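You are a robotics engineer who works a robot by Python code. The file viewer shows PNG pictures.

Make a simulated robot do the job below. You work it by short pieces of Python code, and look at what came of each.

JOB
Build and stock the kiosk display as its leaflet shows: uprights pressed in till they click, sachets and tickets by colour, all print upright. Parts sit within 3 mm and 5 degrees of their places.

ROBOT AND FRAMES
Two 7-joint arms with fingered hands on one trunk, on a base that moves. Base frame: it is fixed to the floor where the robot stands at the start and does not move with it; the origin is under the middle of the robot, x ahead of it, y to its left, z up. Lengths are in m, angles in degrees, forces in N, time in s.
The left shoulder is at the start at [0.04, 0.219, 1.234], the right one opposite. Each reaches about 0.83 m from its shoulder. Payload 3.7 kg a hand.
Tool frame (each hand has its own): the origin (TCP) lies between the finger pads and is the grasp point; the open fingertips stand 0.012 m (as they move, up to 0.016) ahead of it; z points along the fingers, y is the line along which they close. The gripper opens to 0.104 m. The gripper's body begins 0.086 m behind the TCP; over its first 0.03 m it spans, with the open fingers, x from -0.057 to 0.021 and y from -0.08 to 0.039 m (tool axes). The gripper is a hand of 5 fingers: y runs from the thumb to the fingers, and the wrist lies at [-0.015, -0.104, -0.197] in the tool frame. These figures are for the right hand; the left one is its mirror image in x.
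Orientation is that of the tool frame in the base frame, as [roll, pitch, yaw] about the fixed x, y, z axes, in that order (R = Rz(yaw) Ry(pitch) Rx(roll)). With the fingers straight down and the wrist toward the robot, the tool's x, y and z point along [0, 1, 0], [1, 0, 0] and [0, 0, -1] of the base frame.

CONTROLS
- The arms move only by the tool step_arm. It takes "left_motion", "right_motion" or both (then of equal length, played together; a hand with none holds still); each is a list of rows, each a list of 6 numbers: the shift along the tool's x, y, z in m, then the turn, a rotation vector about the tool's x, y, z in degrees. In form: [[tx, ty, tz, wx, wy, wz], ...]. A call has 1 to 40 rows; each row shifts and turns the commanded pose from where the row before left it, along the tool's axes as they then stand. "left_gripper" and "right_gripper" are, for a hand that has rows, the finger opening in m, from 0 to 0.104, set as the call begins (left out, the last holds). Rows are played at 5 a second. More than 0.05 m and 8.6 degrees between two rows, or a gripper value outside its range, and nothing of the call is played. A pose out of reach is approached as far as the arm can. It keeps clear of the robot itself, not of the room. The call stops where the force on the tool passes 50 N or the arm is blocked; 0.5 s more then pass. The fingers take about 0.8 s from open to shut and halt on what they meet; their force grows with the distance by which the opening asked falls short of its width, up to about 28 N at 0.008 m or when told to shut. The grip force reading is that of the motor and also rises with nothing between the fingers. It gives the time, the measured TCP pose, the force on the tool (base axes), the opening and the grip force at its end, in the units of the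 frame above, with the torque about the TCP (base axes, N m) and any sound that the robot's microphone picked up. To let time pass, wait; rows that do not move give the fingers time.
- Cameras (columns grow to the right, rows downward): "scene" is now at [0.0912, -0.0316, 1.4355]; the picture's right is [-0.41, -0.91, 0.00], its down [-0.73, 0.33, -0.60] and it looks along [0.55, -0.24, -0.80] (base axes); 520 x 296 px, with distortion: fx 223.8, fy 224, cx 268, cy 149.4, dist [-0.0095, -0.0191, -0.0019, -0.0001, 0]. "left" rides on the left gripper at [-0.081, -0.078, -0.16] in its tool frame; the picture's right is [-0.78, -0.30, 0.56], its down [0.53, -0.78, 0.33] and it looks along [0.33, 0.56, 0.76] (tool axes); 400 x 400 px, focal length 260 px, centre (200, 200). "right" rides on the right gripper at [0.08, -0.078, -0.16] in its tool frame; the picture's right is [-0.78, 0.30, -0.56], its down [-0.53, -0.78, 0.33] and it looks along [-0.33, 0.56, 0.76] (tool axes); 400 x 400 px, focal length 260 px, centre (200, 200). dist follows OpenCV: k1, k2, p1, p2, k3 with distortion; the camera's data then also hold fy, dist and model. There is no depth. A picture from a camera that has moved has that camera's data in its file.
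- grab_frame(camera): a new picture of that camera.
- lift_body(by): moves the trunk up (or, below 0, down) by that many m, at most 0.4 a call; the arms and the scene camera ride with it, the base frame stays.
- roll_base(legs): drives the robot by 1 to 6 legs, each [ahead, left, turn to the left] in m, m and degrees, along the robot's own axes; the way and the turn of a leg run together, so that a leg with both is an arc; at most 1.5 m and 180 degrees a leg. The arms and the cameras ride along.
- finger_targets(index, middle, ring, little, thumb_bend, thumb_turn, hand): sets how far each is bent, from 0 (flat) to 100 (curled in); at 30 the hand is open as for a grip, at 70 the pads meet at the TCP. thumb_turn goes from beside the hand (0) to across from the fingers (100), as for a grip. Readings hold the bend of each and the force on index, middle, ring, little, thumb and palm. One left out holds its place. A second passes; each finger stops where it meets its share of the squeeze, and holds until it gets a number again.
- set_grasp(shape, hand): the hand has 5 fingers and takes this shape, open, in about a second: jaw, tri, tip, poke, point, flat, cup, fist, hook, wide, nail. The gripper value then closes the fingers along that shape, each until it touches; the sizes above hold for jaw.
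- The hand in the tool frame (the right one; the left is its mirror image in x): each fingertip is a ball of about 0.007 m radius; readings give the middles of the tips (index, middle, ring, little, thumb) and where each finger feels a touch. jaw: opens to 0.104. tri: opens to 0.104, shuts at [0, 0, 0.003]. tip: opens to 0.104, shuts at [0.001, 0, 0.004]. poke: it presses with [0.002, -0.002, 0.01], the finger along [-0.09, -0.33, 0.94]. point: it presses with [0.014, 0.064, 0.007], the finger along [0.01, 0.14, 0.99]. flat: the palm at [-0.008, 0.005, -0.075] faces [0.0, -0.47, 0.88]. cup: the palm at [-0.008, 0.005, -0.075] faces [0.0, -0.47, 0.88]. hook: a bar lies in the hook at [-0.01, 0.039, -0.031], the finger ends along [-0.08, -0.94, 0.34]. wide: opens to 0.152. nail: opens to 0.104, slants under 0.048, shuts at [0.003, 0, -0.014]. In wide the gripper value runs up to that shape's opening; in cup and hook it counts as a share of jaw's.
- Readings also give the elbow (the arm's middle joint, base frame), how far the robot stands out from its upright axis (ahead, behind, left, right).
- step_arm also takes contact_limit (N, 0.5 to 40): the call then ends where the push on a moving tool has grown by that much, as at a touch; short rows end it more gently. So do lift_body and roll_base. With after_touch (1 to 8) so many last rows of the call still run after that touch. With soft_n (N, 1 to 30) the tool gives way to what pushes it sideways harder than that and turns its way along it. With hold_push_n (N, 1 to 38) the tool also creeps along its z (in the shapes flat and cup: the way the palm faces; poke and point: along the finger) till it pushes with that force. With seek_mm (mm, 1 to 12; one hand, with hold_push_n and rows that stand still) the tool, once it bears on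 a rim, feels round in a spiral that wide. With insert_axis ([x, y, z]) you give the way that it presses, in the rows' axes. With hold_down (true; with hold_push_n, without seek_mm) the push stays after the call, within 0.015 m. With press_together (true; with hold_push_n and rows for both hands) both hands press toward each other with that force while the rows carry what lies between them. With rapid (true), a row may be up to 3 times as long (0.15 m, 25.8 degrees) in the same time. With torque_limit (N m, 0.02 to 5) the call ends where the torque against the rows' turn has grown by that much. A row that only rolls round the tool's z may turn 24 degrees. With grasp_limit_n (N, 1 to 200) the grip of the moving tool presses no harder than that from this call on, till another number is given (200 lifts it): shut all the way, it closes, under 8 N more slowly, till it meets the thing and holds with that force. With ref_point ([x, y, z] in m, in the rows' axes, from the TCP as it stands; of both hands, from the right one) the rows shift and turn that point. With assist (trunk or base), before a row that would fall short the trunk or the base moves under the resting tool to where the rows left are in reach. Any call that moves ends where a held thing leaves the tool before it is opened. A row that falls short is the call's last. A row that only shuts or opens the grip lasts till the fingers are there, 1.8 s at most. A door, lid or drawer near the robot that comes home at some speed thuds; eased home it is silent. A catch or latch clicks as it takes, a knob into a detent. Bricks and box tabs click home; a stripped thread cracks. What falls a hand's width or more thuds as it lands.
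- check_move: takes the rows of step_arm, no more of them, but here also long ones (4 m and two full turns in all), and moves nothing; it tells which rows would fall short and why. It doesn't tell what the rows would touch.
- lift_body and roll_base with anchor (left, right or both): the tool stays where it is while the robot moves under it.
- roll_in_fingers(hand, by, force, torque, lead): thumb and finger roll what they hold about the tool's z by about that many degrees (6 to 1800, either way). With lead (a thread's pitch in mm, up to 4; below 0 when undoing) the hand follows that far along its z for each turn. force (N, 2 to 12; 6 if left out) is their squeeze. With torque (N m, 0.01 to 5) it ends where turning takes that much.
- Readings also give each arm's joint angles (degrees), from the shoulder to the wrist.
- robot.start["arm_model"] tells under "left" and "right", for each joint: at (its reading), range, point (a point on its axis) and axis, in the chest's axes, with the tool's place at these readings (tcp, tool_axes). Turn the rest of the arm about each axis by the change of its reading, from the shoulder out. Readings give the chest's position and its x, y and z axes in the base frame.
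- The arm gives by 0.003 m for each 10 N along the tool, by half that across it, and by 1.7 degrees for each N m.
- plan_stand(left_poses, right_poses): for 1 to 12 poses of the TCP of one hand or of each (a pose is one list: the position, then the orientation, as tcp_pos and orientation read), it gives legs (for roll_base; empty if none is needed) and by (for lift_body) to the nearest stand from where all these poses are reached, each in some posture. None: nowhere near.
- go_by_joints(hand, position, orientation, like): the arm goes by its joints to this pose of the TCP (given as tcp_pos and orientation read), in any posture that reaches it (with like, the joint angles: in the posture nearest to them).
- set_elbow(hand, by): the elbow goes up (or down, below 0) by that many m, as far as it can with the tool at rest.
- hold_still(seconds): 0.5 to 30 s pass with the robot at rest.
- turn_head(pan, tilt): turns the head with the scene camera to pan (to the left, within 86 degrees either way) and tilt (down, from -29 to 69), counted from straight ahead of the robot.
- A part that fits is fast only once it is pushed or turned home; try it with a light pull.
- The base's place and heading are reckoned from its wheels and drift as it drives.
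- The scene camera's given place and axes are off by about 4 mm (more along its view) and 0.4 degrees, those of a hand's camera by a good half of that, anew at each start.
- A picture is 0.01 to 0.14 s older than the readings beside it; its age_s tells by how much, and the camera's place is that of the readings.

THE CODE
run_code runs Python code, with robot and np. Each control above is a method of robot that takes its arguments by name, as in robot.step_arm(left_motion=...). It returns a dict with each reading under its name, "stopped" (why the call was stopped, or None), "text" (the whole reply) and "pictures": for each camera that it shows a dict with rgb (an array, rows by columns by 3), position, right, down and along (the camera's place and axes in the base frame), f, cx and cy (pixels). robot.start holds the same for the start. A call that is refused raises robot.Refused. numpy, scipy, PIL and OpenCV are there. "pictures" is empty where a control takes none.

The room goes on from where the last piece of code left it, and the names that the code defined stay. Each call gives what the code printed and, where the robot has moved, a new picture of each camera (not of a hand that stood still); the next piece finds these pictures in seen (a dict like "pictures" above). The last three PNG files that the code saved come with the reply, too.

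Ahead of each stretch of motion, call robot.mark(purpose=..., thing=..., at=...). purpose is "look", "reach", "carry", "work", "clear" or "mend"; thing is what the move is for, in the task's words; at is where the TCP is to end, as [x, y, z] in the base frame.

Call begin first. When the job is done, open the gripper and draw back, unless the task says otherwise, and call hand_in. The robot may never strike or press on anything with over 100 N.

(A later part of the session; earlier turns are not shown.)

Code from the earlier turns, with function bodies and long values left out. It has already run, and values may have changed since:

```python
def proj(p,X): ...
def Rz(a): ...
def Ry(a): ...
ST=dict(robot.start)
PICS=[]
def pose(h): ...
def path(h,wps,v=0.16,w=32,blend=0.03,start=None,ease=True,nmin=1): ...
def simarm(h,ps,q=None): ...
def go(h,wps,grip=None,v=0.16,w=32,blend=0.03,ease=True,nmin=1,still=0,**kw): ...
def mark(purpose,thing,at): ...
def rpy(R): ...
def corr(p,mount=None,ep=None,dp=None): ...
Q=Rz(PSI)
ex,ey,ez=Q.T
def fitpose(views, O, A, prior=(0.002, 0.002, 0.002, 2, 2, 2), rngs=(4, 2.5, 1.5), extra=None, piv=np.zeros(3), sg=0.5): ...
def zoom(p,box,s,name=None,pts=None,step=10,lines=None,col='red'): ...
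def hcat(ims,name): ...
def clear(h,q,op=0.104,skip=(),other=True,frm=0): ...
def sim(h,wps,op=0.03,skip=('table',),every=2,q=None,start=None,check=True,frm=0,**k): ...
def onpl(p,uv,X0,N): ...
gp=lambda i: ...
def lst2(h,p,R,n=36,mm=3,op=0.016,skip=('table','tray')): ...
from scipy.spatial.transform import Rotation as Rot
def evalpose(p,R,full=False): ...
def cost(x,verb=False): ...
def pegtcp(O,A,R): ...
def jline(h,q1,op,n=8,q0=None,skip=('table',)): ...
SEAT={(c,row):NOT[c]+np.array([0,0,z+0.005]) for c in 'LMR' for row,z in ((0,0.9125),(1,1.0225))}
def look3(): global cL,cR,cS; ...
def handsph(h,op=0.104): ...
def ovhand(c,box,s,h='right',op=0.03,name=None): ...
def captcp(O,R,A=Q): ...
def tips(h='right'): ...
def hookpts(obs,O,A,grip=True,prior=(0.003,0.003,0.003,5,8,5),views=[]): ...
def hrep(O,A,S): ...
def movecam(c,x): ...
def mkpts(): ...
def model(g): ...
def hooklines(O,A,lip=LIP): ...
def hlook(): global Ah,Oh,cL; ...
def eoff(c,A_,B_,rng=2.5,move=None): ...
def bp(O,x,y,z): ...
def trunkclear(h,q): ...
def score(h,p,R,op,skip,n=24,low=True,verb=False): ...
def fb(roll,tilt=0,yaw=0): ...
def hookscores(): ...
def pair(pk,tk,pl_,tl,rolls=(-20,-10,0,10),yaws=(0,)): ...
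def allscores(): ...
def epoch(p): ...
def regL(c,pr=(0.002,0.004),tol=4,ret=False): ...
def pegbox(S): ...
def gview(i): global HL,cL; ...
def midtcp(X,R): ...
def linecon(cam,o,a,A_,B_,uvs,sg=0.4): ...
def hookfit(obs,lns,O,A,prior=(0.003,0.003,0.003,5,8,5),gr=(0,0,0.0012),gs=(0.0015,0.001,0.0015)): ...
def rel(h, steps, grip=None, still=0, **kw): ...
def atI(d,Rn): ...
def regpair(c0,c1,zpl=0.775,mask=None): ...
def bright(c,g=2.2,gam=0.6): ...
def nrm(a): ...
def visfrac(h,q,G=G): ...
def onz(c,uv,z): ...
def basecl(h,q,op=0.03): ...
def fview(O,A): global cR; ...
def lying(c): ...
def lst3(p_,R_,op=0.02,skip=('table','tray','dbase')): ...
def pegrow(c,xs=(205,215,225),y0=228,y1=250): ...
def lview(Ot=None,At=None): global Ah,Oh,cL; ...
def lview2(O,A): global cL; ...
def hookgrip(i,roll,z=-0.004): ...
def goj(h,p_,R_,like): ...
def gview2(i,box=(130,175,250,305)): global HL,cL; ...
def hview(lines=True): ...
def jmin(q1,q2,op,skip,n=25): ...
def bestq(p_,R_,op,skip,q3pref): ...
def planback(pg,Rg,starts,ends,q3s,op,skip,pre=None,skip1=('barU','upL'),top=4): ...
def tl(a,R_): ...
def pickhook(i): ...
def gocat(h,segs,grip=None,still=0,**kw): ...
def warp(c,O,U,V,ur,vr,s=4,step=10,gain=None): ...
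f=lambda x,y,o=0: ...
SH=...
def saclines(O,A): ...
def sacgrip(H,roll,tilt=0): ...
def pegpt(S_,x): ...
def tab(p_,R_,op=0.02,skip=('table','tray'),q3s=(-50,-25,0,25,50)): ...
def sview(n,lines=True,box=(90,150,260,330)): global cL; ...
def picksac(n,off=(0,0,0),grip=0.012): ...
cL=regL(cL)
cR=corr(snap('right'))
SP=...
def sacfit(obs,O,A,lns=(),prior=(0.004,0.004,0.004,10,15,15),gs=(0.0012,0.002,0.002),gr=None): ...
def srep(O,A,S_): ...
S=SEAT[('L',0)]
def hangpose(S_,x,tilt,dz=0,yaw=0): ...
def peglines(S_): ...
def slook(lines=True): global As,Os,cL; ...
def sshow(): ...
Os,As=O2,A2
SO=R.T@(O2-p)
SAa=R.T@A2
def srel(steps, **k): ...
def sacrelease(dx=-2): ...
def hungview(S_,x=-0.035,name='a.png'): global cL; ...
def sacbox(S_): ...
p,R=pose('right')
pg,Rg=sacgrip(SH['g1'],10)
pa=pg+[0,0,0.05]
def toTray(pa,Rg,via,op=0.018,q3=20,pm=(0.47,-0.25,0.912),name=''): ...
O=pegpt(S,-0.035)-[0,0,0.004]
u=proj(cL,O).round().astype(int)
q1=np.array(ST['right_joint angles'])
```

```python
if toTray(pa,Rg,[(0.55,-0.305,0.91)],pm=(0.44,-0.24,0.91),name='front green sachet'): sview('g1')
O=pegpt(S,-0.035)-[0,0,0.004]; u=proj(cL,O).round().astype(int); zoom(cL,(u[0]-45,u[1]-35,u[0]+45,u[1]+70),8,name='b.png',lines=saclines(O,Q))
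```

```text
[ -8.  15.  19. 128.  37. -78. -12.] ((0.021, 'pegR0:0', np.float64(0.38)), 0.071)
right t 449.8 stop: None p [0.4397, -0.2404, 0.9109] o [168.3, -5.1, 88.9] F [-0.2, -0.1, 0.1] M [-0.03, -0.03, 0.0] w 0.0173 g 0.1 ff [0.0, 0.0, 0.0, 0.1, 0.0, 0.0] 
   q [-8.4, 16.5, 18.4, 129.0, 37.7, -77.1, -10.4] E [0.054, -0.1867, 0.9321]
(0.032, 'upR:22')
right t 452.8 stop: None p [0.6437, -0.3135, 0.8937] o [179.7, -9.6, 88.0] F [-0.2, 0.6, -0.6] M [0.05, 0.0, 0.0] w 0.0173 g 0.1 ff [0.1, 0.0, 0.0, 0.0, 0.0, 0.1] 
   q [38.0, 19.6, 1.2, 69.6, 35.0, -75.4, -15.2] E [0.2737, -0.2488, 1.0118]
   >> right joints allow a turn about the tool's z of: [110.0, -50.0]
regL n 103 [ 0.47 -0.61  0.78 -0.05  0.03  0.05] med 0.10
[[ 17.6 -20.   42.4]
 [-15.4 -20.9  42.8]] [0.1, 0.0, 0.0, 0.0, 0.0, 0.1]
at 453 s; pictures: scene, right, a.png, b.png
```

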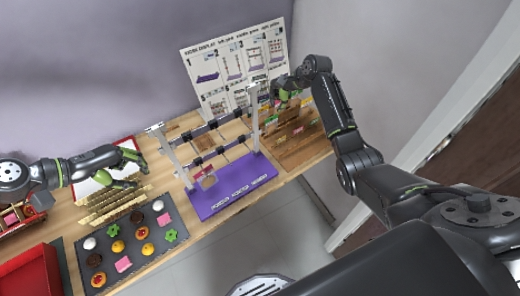

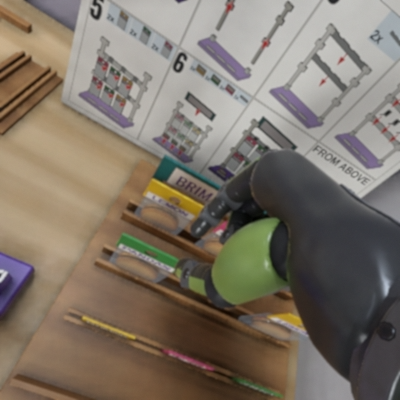

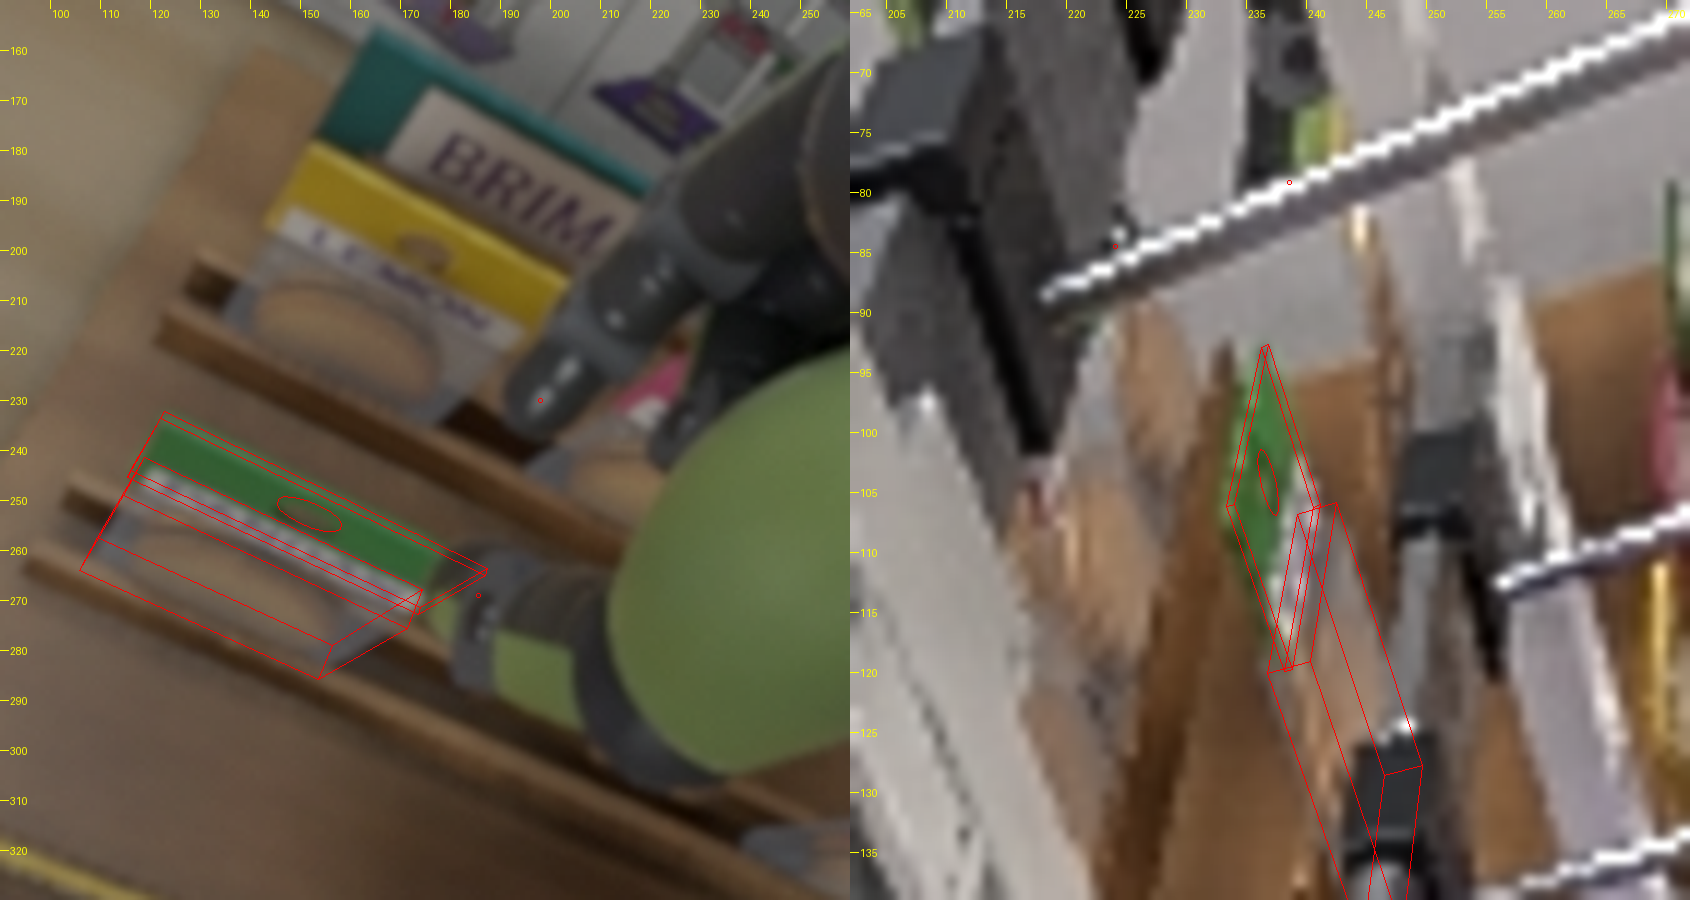

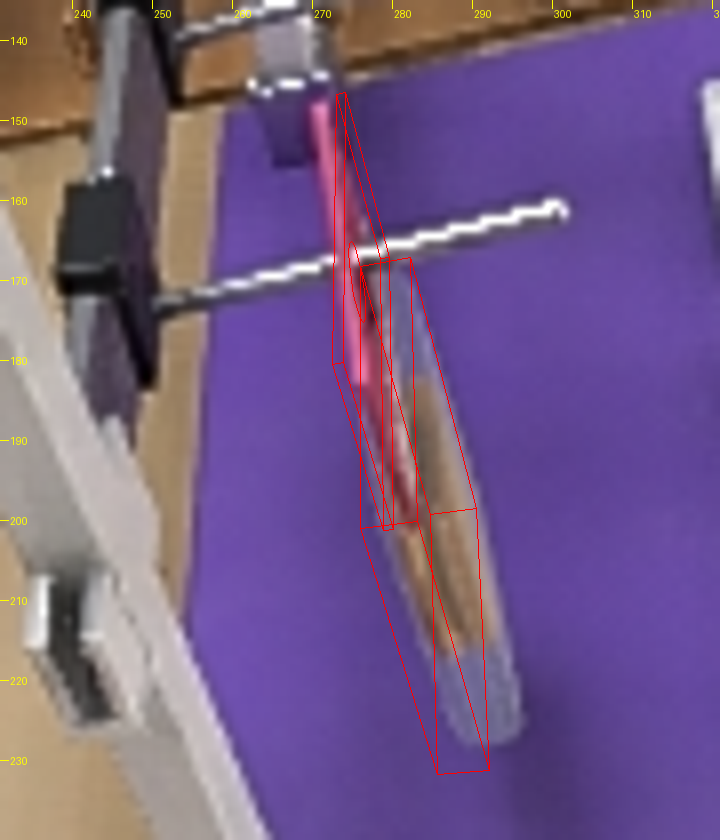

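```python
cR447=corr([c for c in PICS if c['cam']=='right' and abs(c['t']-447.5)<0.6][-1])
def hungfit(obs,S_,x=-0.035):
    O=pegpt(S_,x)-[0,0,0.004]
    ef=lambda o,a: np.concatenate([(proj(c_,o+a@np.array(SP[n]))-uv)/(0.6 if n[0]!='p' else 1.5) for c_,d in obs for n,uv in d.items()])
    o,a=fitpose([],O,Q,extra=ef,prior=(0.01,0.004,0.003,10,10,15),rngs=(1,)); print(ef(o,a).round(1))
    print('hole rel seat',((o-S_)@Q*1e3).round(1),'rpy',Rot.from_matrix(Q.T@a).as_euler('xyz',degrees=True).round(1)); return o,a
hungfit([(cR447,{'TL':(111.8,108.5),'TR':(173,143.5),'BL':(98.5,134.5),'BR':(154.5,167),'H':(136.5,137),'pL':(78.5,183),'pR':(127,205.5)}),(cL,{'TL':(276,182.8),'TR':(270.8,147.5),'pM':(292.5,228.3)})],S)
mark('reach','front green sachet',pg)
picksac('g1',off=(-0.5,0,0))
def liftsac(n):
    global O,p,R,cL
    p,R=pose('right')
    if min(ST['right_finger forces'][0],ST['right_finger forces'][4])<4: print('no pinch'); return
    mark('carry',n+' sachet',p+[0,0,0.048]); go('right',[(p+[0.001,0,0.048],R)],v=0.06)
    print(ST['right_touch'],ST['right_fingertips'][0],ST['right_fingertips'][4])
    look3(); cL=regL(cL); p2,R2=pose('right'); O=SH[n]+p2-p
    hcat([zoom(bright(cR,1.5,0.8),(90,185,235,300),8,step=10)],'b.png')
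liftsac('g1')
```

```text
fit mm [0.3 2.2 0.6] deg [-3.4   0.51  5.49] sd [0.5 0.4 0.5] [0.61 1.01 0.88] rms 1.18 n 26
[-0.2 -1.7 -1.1  0.2 -1.5  4.1  1.2  1.8  1.5 -0.3 -0.8 -0.9  1.1 -0.1 -0.1 -0.2 -0.5 -0.3 -0.7  1.2]
hole rel seat [-34.7   2.2 -19.2] rpy [-3.4  0.7  5.5]
[  1.1425 -20.4378  42.5631] [ -1.6425   2.4378 -49.5631]
right t 454.4 stop: None p [0.642, -0.3098, 0.8452] o [179.7, -9.5, 88.0] F [-0.2, 0.3, 0.1] M [0.02, -0.02, -0.02] w 0.0142 g 0.0 ff [0.0, 0.0, 0.0, 0.1, 0.0, 0.0] 
   q [34.9, 18.3, 1.1, 65.0, 35.3, -68.6, -18.5] E [0.2634, -0.2392, 0.9984]
   >> right joints allow a turn about the tool's z of: [110.0, -40.0]
[ -1.0037 -16.3947  -5.1098] [0.0, 0.0, 0.0, 0.1, 0.0, 0.0]
right t 455.9 stop: None p [0.6411, -0.3087, 0.8444] o [179.5, -9.6, 87.9] F [2.4, -0.6, -0.3] M [0.03, 0.02, -0.02] w 0.0001 g 6.9 ff [9.5, 0.0, 0.0, 0.1, 6.9, 0.0] 
   q [35.0, 18.3, 1.1, 65.1, 35.2, -68.5, -18.4] E [0.2634, -0.2392, 0.9984]
   >> right joints allow a turn about the tool's z of: [110.0, -40.0]
[[0.0026, -0.0029, 0.0035], None, None, None, [0.0001, -0.0043, 0.0034]]
regL n 101 [ 0.61 -0.58  0.75 -0.04  0.03  0.03] med 0.13
[[  2.  -14.8  -5.8]
 [-10.3 -16.   -5.5]] [9.5, 0.0, 0.0, 0.1, 6.9, 0.0]
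right t 457.8 stop: None p [0.6436, -0.3083, 0.8935] o [179.7, -9.5, 87.8] F [-0.3, 0.4, -0.4] M [0.01, -0.02, 0.01] w 0.0001 g 7.6 ff [7.8, 0.0, 0.0, 0.0, 7.8, 0.0] 
   q [37.4, 19.5, 0.8, 70.5, 34.9, -75.4, -14.5] E [0.2695, -0.2487, 1.0087]
   >> right joints allow a turn about the tool's z of: [110.0, -50.0]
[[0.0025, -0.0025, 0.0028], None, None, None, [0.0009, -0.0037, 0.0027]] [0.0028, 0.0017, 0.0037] [0.0001, -0.0106, 0.0035]
regL n 103 [ 0.55 -0.55  0.7  -0.05  0.03  0.03] med 0.11
at 458 s; pictures: scene, right, a.png, b.png
```

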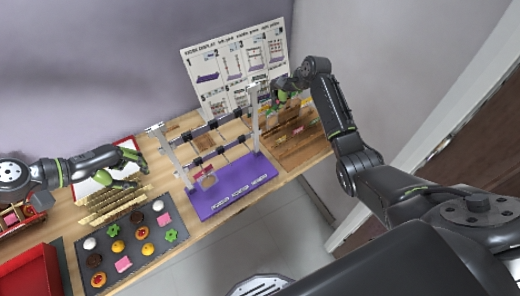

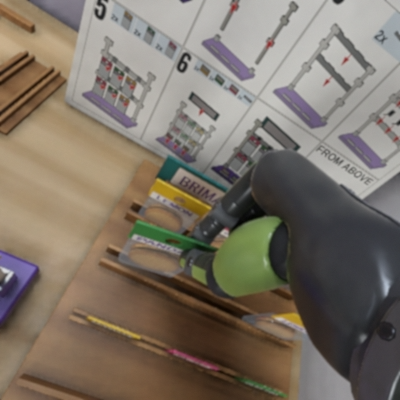

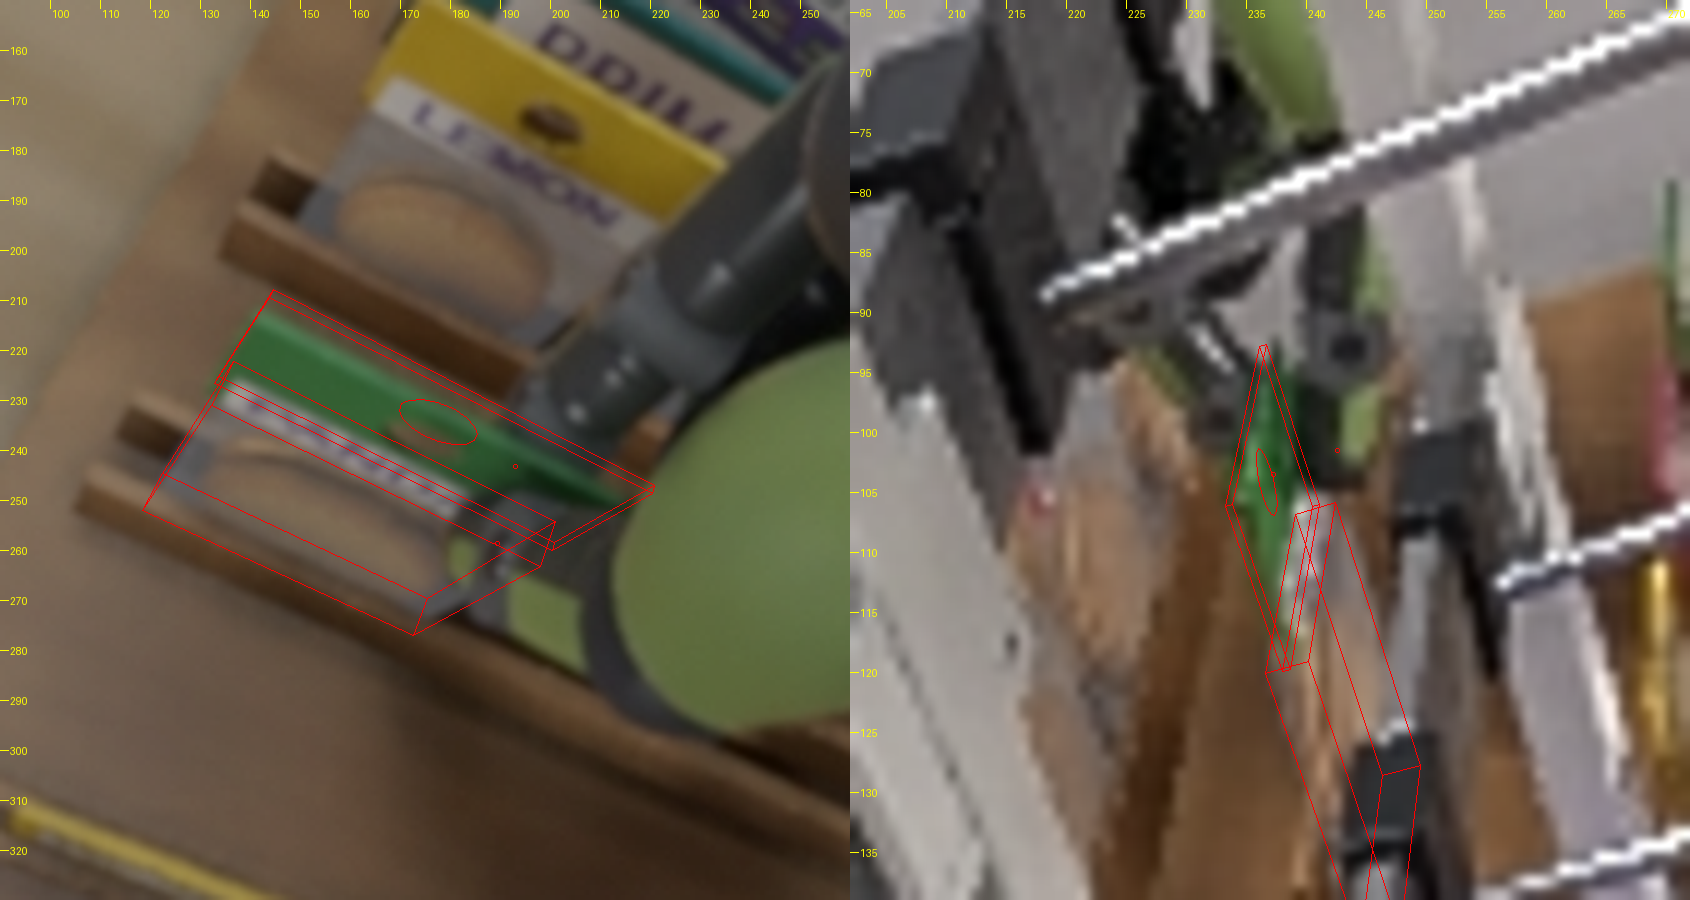

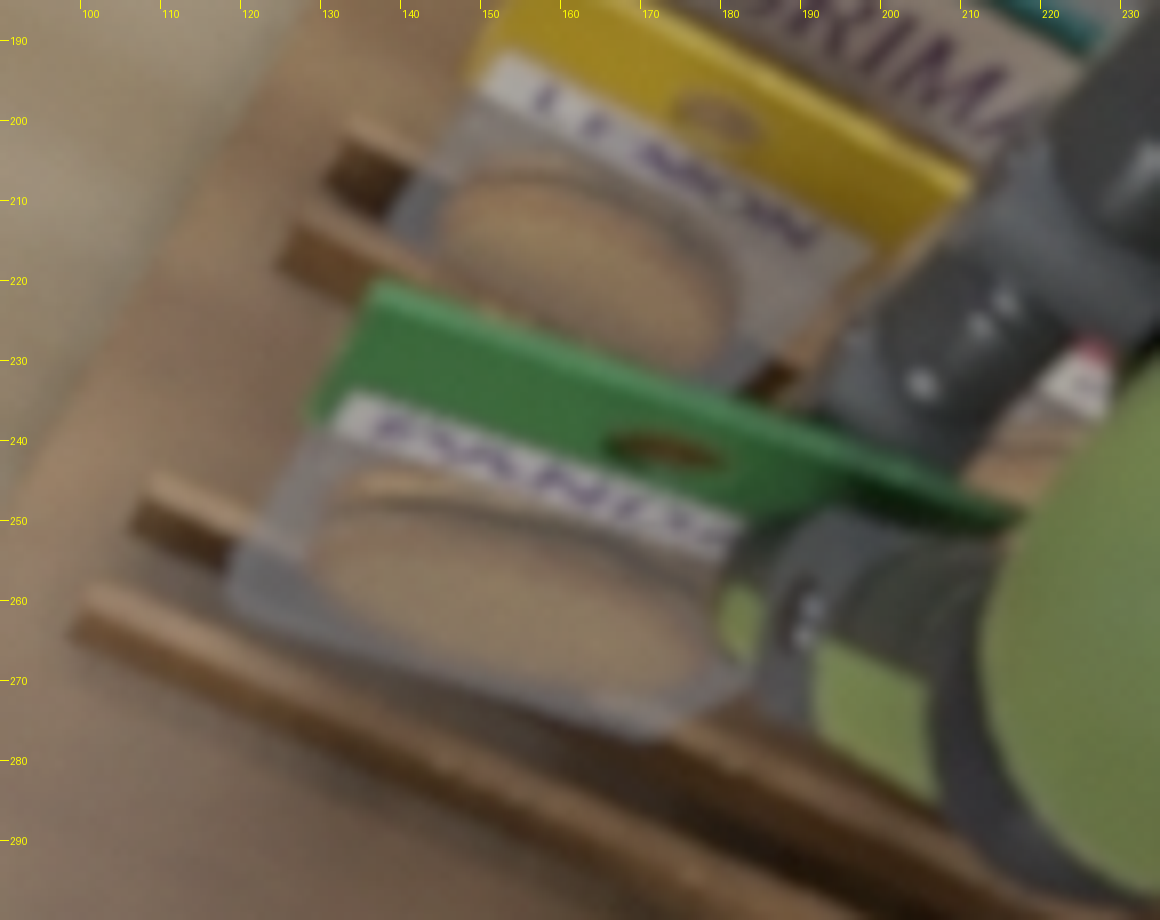

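```python
def inhand(d,gr=None):
    global SO,SAa
    p,R=pose('right'); O2,A2=sacfit([(cR,d)],O,Q@Rz(8)@Ry(3),gr=gr); print((O2-O)@Q*1e3,Rot.from_matrix(Q.T@A2).as_euler('xyz',degrees=True)); SO=R.T@(O2-p); SAa=R.T@A2
inhand({'TL':(136.8,220),'BL':(127.7,237.5),'TR':(217.5,249.5),'H':(173,241.3),'pL':(117.5,261),'pR':(171,278.5),'lTL':(133.5,233.5)},gr=np.array([0,-0.0155,-0.0055]))
S=SEAT[('M',0)]
pt,Rt=hangpose(S,-0.077,21,yaw=2); print(pt,rpy(Rt))
p,R=pose('right')
W=[(np.array([0.56,-0.31,0.902]),tl(6,R)),(np.array([0.495,-0.26,0.905]),tl(14,R)),(np.array([0.485,-0.16,0.905]),tl(-5,Rt)),(pt-0.024*ex+[0,-0.008,0.002],Rt),(pt,Rt)]
q_,_=sim('right',W,op=0.002,skip=('table','sachF','tray'),v=0.13,every=2)
```

```text
fit mm [-5.3  1.4 -2.5] deg [-1.46 -3.45 -1.33] sd [0.6 0.3 1.2] [0.82 0.57 0.61] rms 0.78 n 23
[-0.4  0.3 -0.6 -0.2  0.5 -0.1 -0.   1.1 -1.1 -0.   2.   0.3  0.5 -1.1 -1.6  0.2  0.6]
[-5.5635  0.5994 -2.2393] [-1.4902 -0.4656  6.7162]
[ 0.5181 -0.0741  0.9047] [158.96156005650184, -12.635624923604839, 87.39090861029868]
17 rows: every row is in reach
   [ 0.644 -0.308  0.894] [ 38  19   1  70  35 -75 -15] e0.000 E [ 0.27 -0.25  1.01] (0.029, 'upR:22')
   [ 0.623 -0.309  0.896] [ 33  21   3  77  36 -76 -14] e0.000 E [ 0.25 -0.25  1.  ] (0.041, 'upR:22')
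   [ 0.574 -0.308  0.9  ] [ 22  23   8  91  40 -77 -13] e0.000 E [ 0.2  -0.25  0.97] (0.062, 'post:26')
   [ 0.53  -0.287  0.903] [ 10  22  13 105  42 -76 -12] e0.000 E [ 0.15 -0.23  0.95] (0.06, 'post:28')
   [ 0.498 -0.252  0.905] [  0  18  15 117  41 -72 -11] e0.000 E [ 0.1  -0.2   0.93] (0.069, 'post:21')
   [ 0.489 -0.202  0.905] [ -4  12  12 124  34 -72  -6] e0.000 E [ 0.09 -0.16  0.92] (0.062, 'upR:1')
   [ 0.487 -0.151  0.905] [ -7   5   6 129  24 -70  -3] e0.000 E [ 0.08 -0.12  0.92] (0.024, 'pegR0:0')
   [ 0.492 -0.1    0.906] [-11  -2  -1 131  15 -65  -2] e0.000 E [ 0.07 -0.08  0.92] (0.026, 'pegR1:15')
   [ 0.513 -0.076  0.905] [ -9  -5  -5 128  10 -62  -2] e0.000 E [ 0.08 -0.06  0.92] (0.005, 'pegM0:0')
   [ 0.518 -0.074  0.905] [ -8  -6  -5 127   9 -62  -2] e0.000 E [ 0.09 -0.06  0.92] (0.003, 'pegM0:0')
at 458 s; pictures: scene
```

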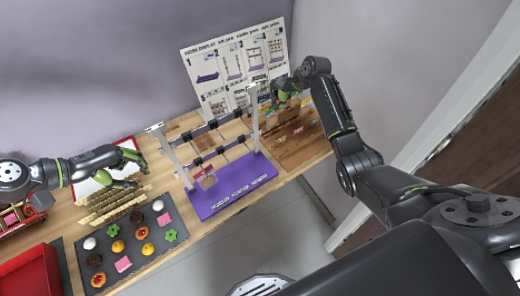

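```python
mark('carry','green sachet to the lower middle peg',pt)
r=go('right',W,v=0.13)
slook(); zoom(cL,(200,0,400,250),4,name='c.png',step=20)
```

```text
right t 461.7 stop: None p [0.5165, -0.0749, 0.9055] o [159.2, -13.2, 87.4] F [-0.3, 0.0, -0.3] M [0.01, 0.0, -0.01] w 0.0001 g 7.4 ff [7.7, 0.0, 0.0, 0.0, 7.7, 0.0] 
   q [-4.5, 12.2, -16.2, 127.2, 7.3, -60.2, 20.1] E [0.0835, -0.1572, 0.9214]
   >> right joints allow a turn about the tool's z of: [30.0, -310.0]
regL n 103 [ 2.13 -0.54  0.12  0.04  0.04 -0.01] med 0.12
hole rel tip [-14.   -0.9   2.2] rpy [  0.6 -20.8   1.8]
at 462 s; pictures: scene, right, a.png, b.png, c.png
```

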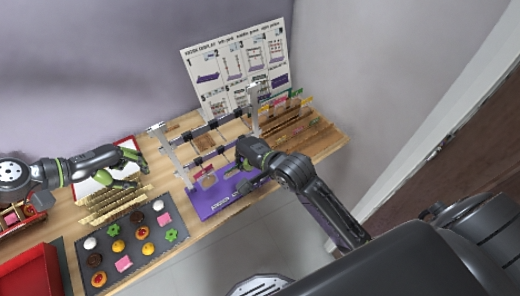

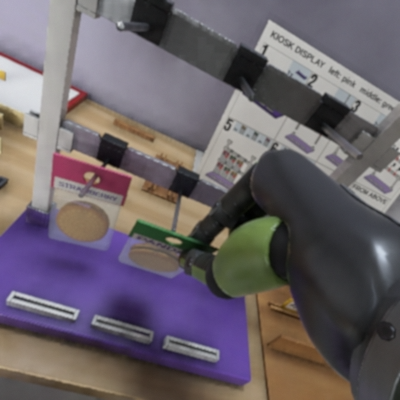

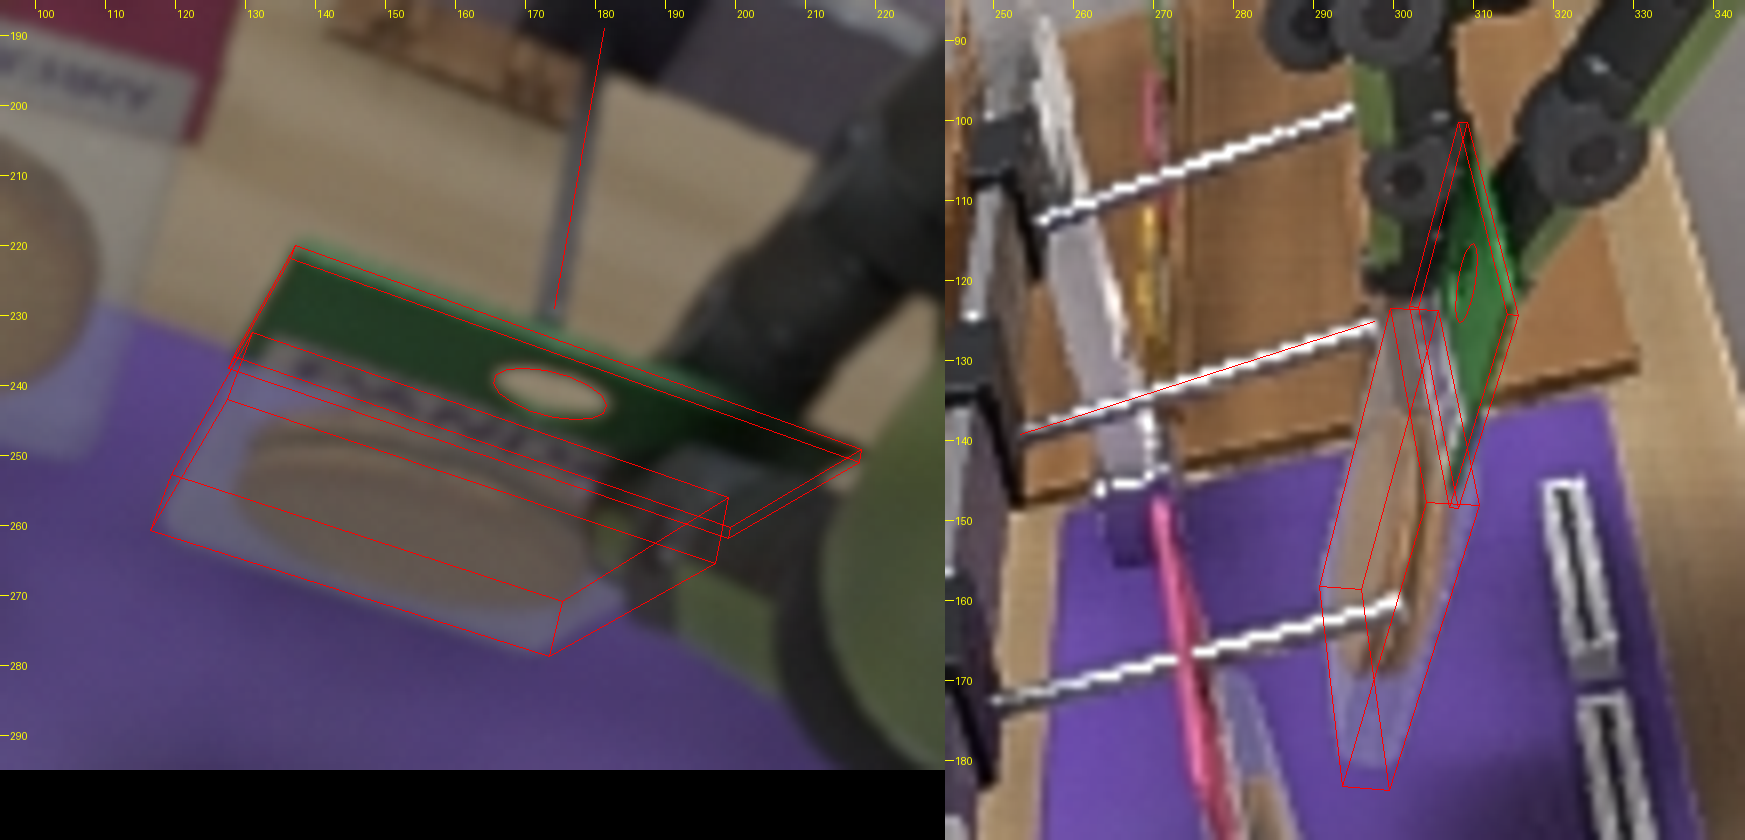

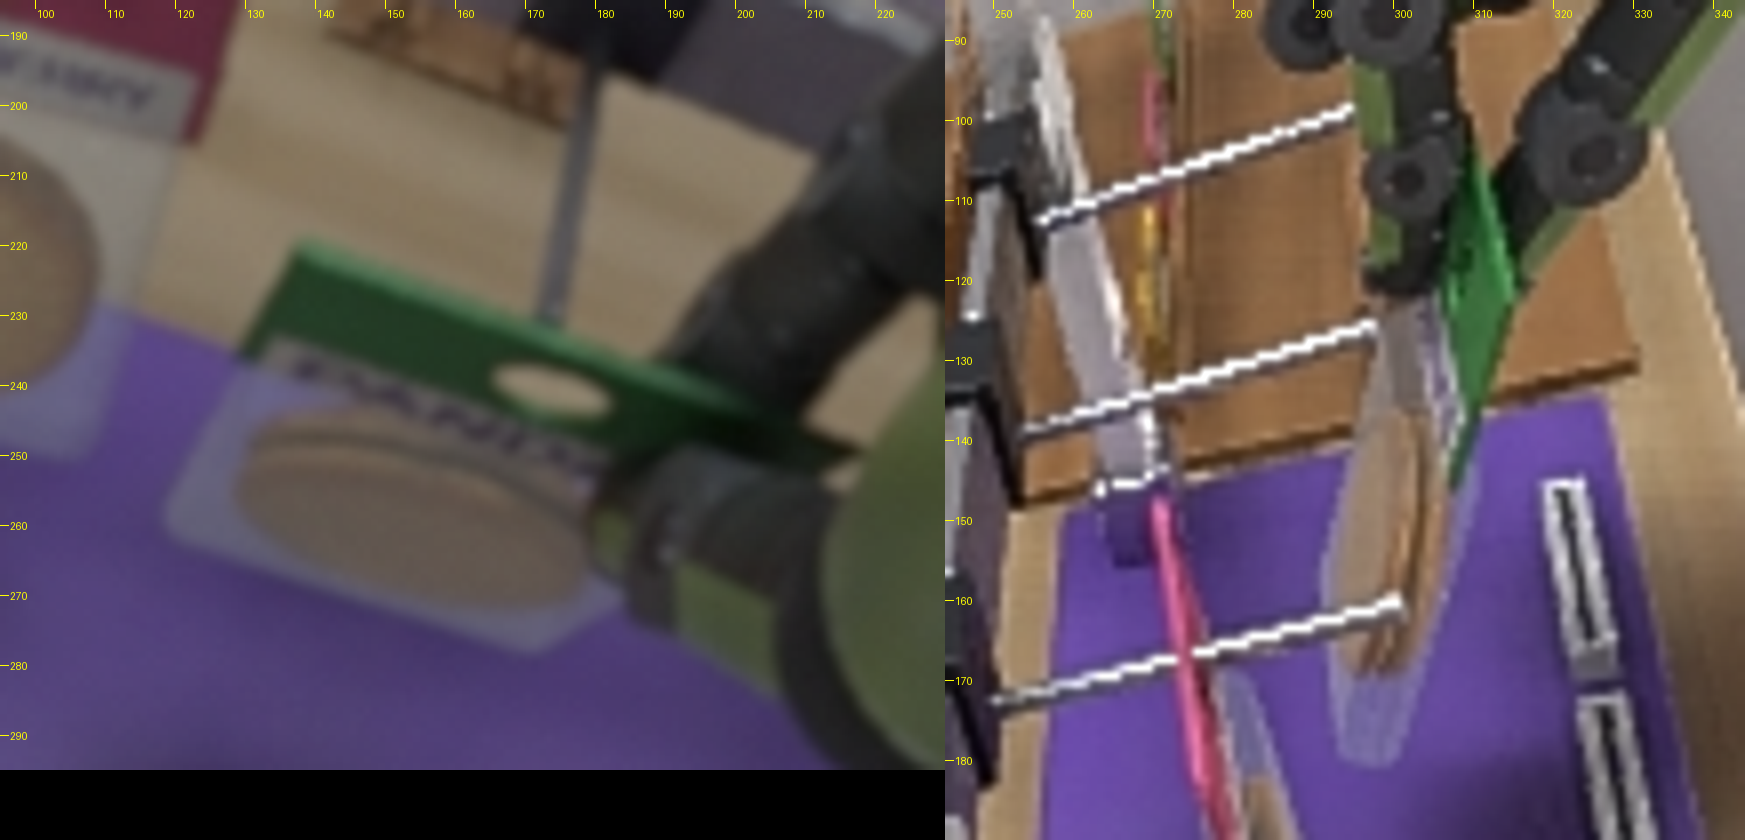

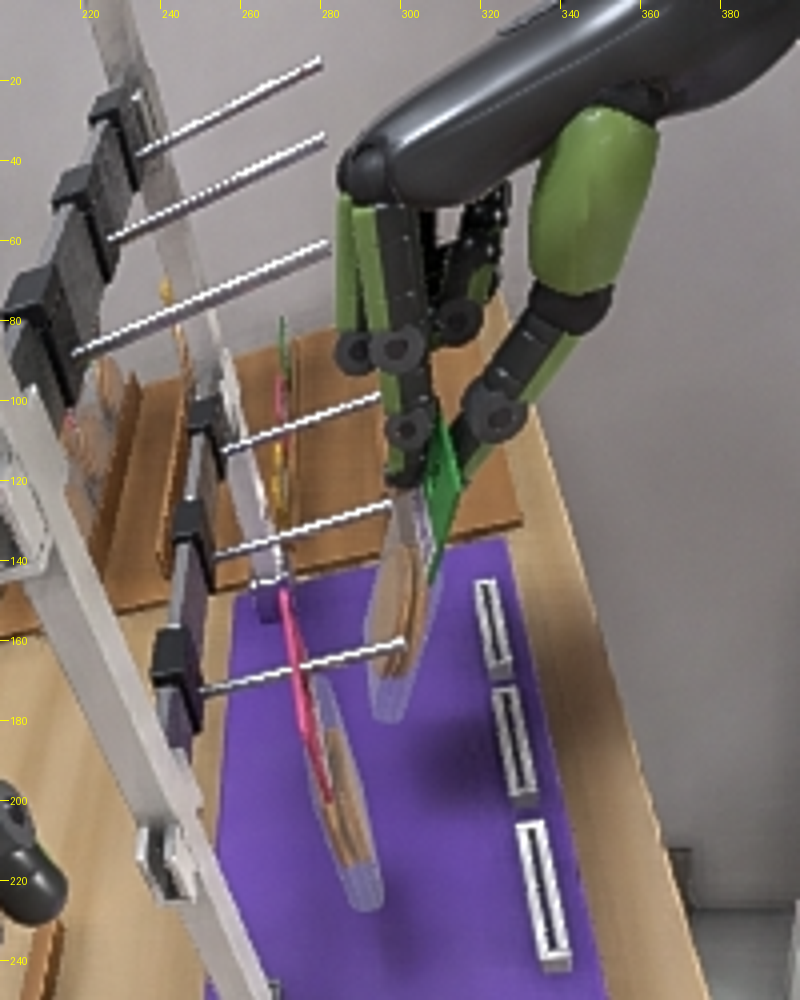

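```python
def srefit(dR,dL,gr=None):
    global Os,As,SO,SAa
    Os,As=sacfit([(cR,dR),(cL,dL)],Os,As,gr=gr); srep(Os,As,S); p,R=pose('right'); SO=R.T@(Os-p); SAa=R.T@As
srefit({'TL':(137.7,219.3),'BL':(128.5,236.5),'TR':(218,249.3),'H':(173.7,241.3),'pL':(117.5,261),'pR':(171,279),'lTL':(133.7,233)},{'TL':(315,123),'TR':(309,100.5),'mBL':(307.3,146.7),'pM':(297,181)},gr=np.array([0,-0.0155,-0.0055]))
mark('carry','green sachet onto the lower middle peg',hangpose(S,-0.056,16)[0])
r=srel([(-0.070,0,0.3,18,0),(-0.056,0,0.3,16,-1)],v=0.025,contact_limit=2)
slook(); zoom(cL,(200,0,400,250),4,name='c.png',step=20)
```

```text
fit mm [0.3 0.2 1.3] deg [ 0.45  0.25 -0.41] sd [0.3 0.3 0.5] [0.69 0.49 0.48] rms 0.88 n 31
[-0.3  0.  -1.4  0.3  1.   0.4 -0.   0.6 -1.5 -0.4  1.6  0.   1.1 -1.4 -0.2  0.3 -0.2 -1.6  0.5  1.5 -0.1  1.8 -1.8  0.1  0. ]
hole rel tip [-14.2  -0.7   3.5] rpy [  1.2 -20.5   1.4]
right t 463.7 stop: None p [0.5379, -0.0721, 0.9003] o [163.6, -11.6, 83.8] F [-0.7, -0.4, 0.1] M [-0.02, 0.01, -0.03] w 0.0001 g 7.4 ff [7.6, 0.1, 0.0, 0.1, 7.7, 0.0] 
   q [3.2, 12.7, -21.0, 122.5, 3.4, -67.0, 26.8] E [0.1201, -0.169, 0.9249]
   >> right joints allow a turn about the tool's z of: [30.0, -290.0]
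regL n 102 [ 1.98 -0.51  0.2   0.05  0.03 -0.  ] med 0.10
hole rel tip [ 8.   3.  -1.9] rpy [ -0.3 -16.2  -0.8]
at 464 s; pictures: scene, right, a.png, b.png, c.png
```

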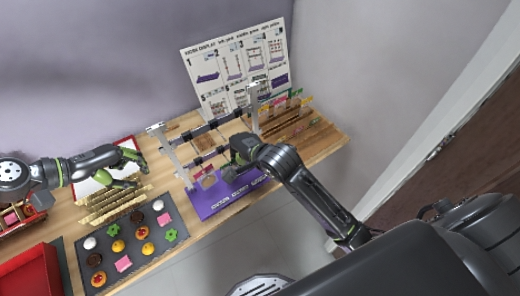

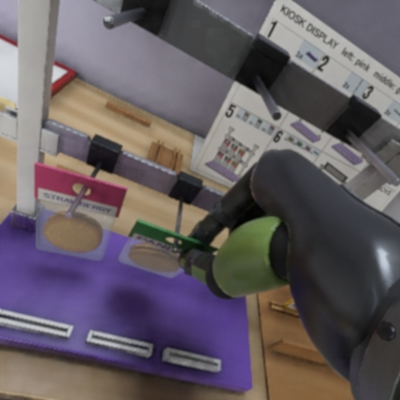

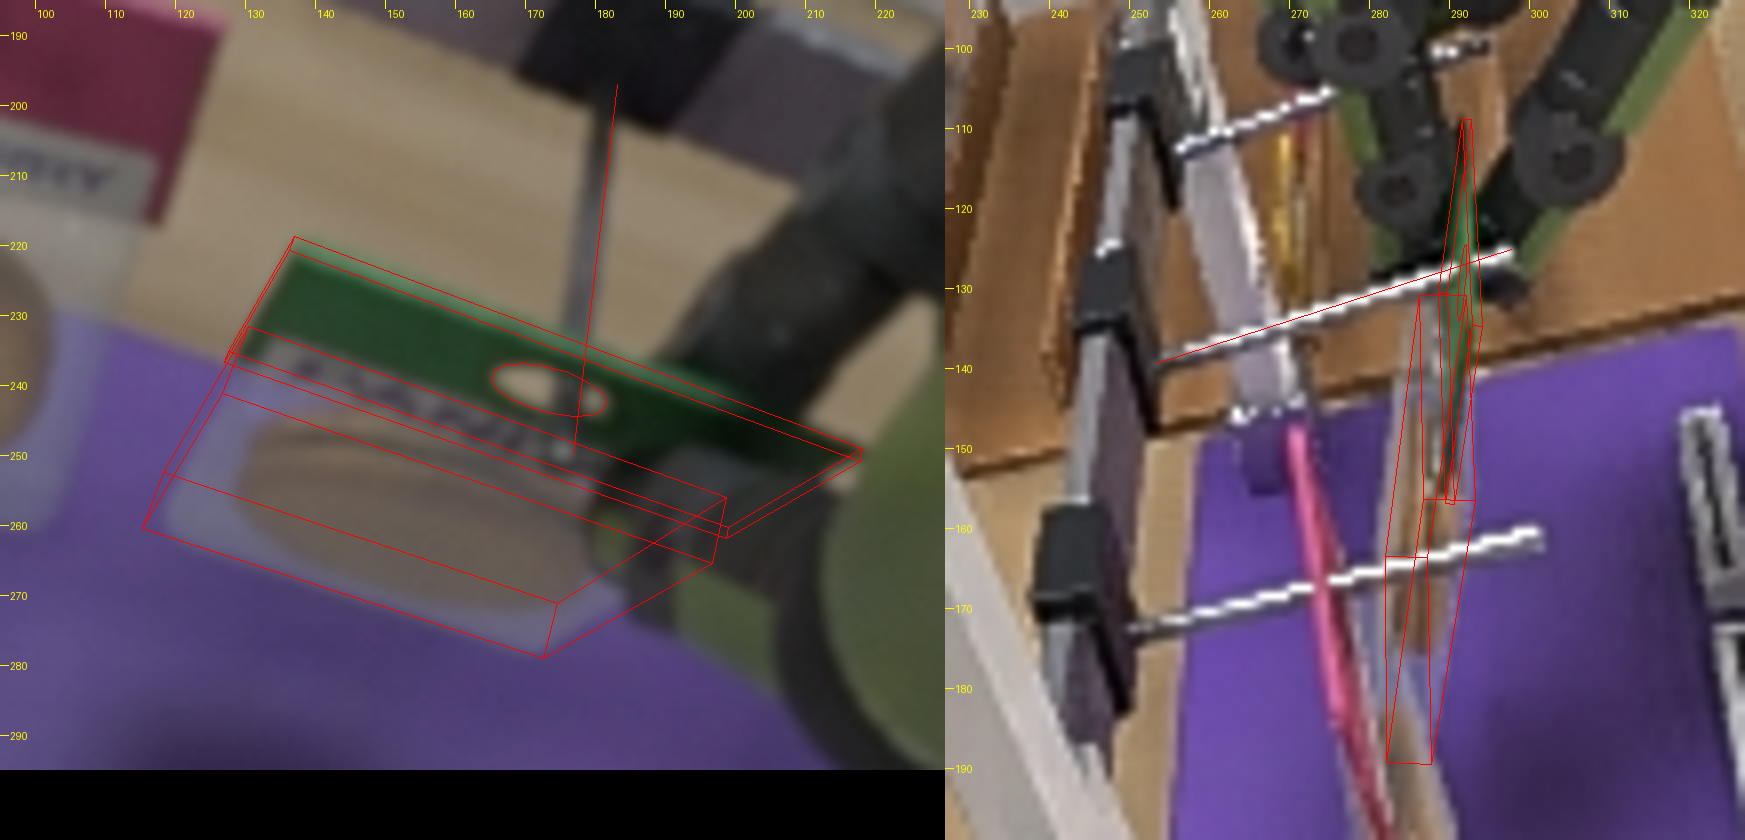

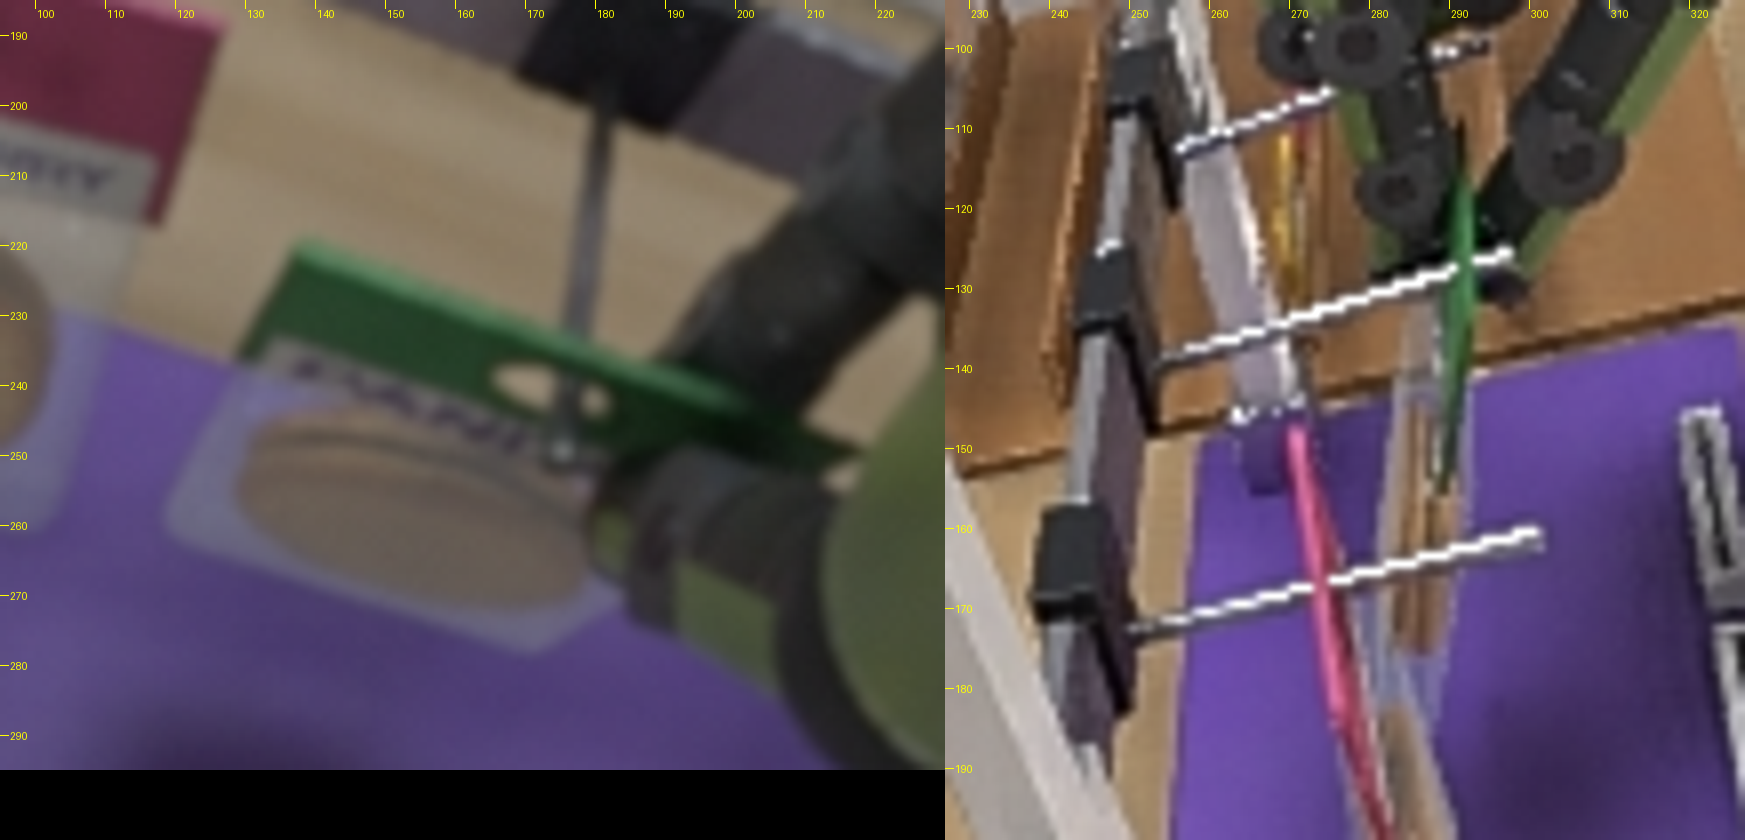

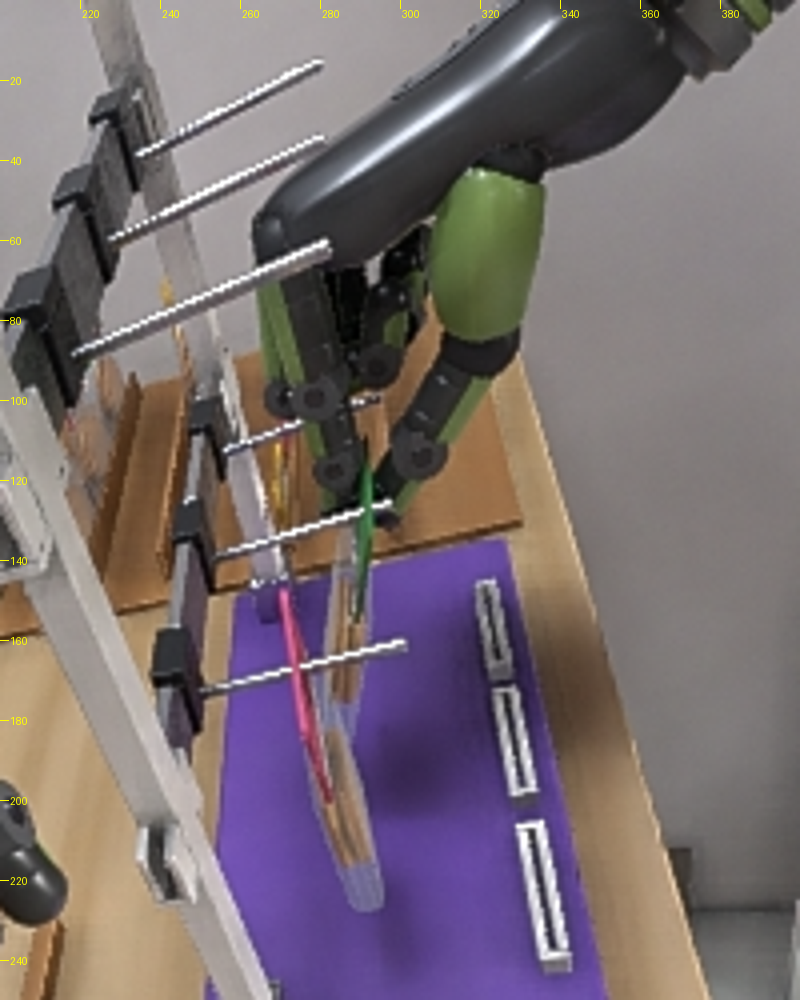

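```python
mark('carry','green sachet along the lower middle peg',hangpose(S,-0.034,12)[0])
r=srel([(-0.046,-0.3,0.3,14.5,-1),(-0.038,-0.3,0,12.5,-1.5),(-0.034,-2.5,0,12,-1.5)],v=0.03,contact_limit=2)
slook(); zoom(cL,(200,0,400,250),4,name='c.png',step=20)
```

```text
right t 466.2 stop: None p [0.5614, -0.0791, 0.8978] o [167.7, -11.6, 82.0] F [-0.1, 0.2, -0.2] M [0.03, -0.01, -0.02] w 0.0001 g 7.4 ff [7.4, 0.0, 0.0, 0.0, 7.5, 0.1] 
   q [9.5, 12.8, -21.8, 117.2, 6.0, -71.0, 28.5] E [0.1563, -0.1762, 0.9326]
   >> right joints allow a turn about the tool's z of: [40.0, -230.0]
regL n 101 [ 2.1  -0.49  0.11  0.02  0.05 -0.01] med 0.14
hole rel tip [32.2 -3.  -4.2] rpy [ -0.  -12.2  -1.8]
at 466 s; pictures: scene, right, a.png, b.png, c.png
```

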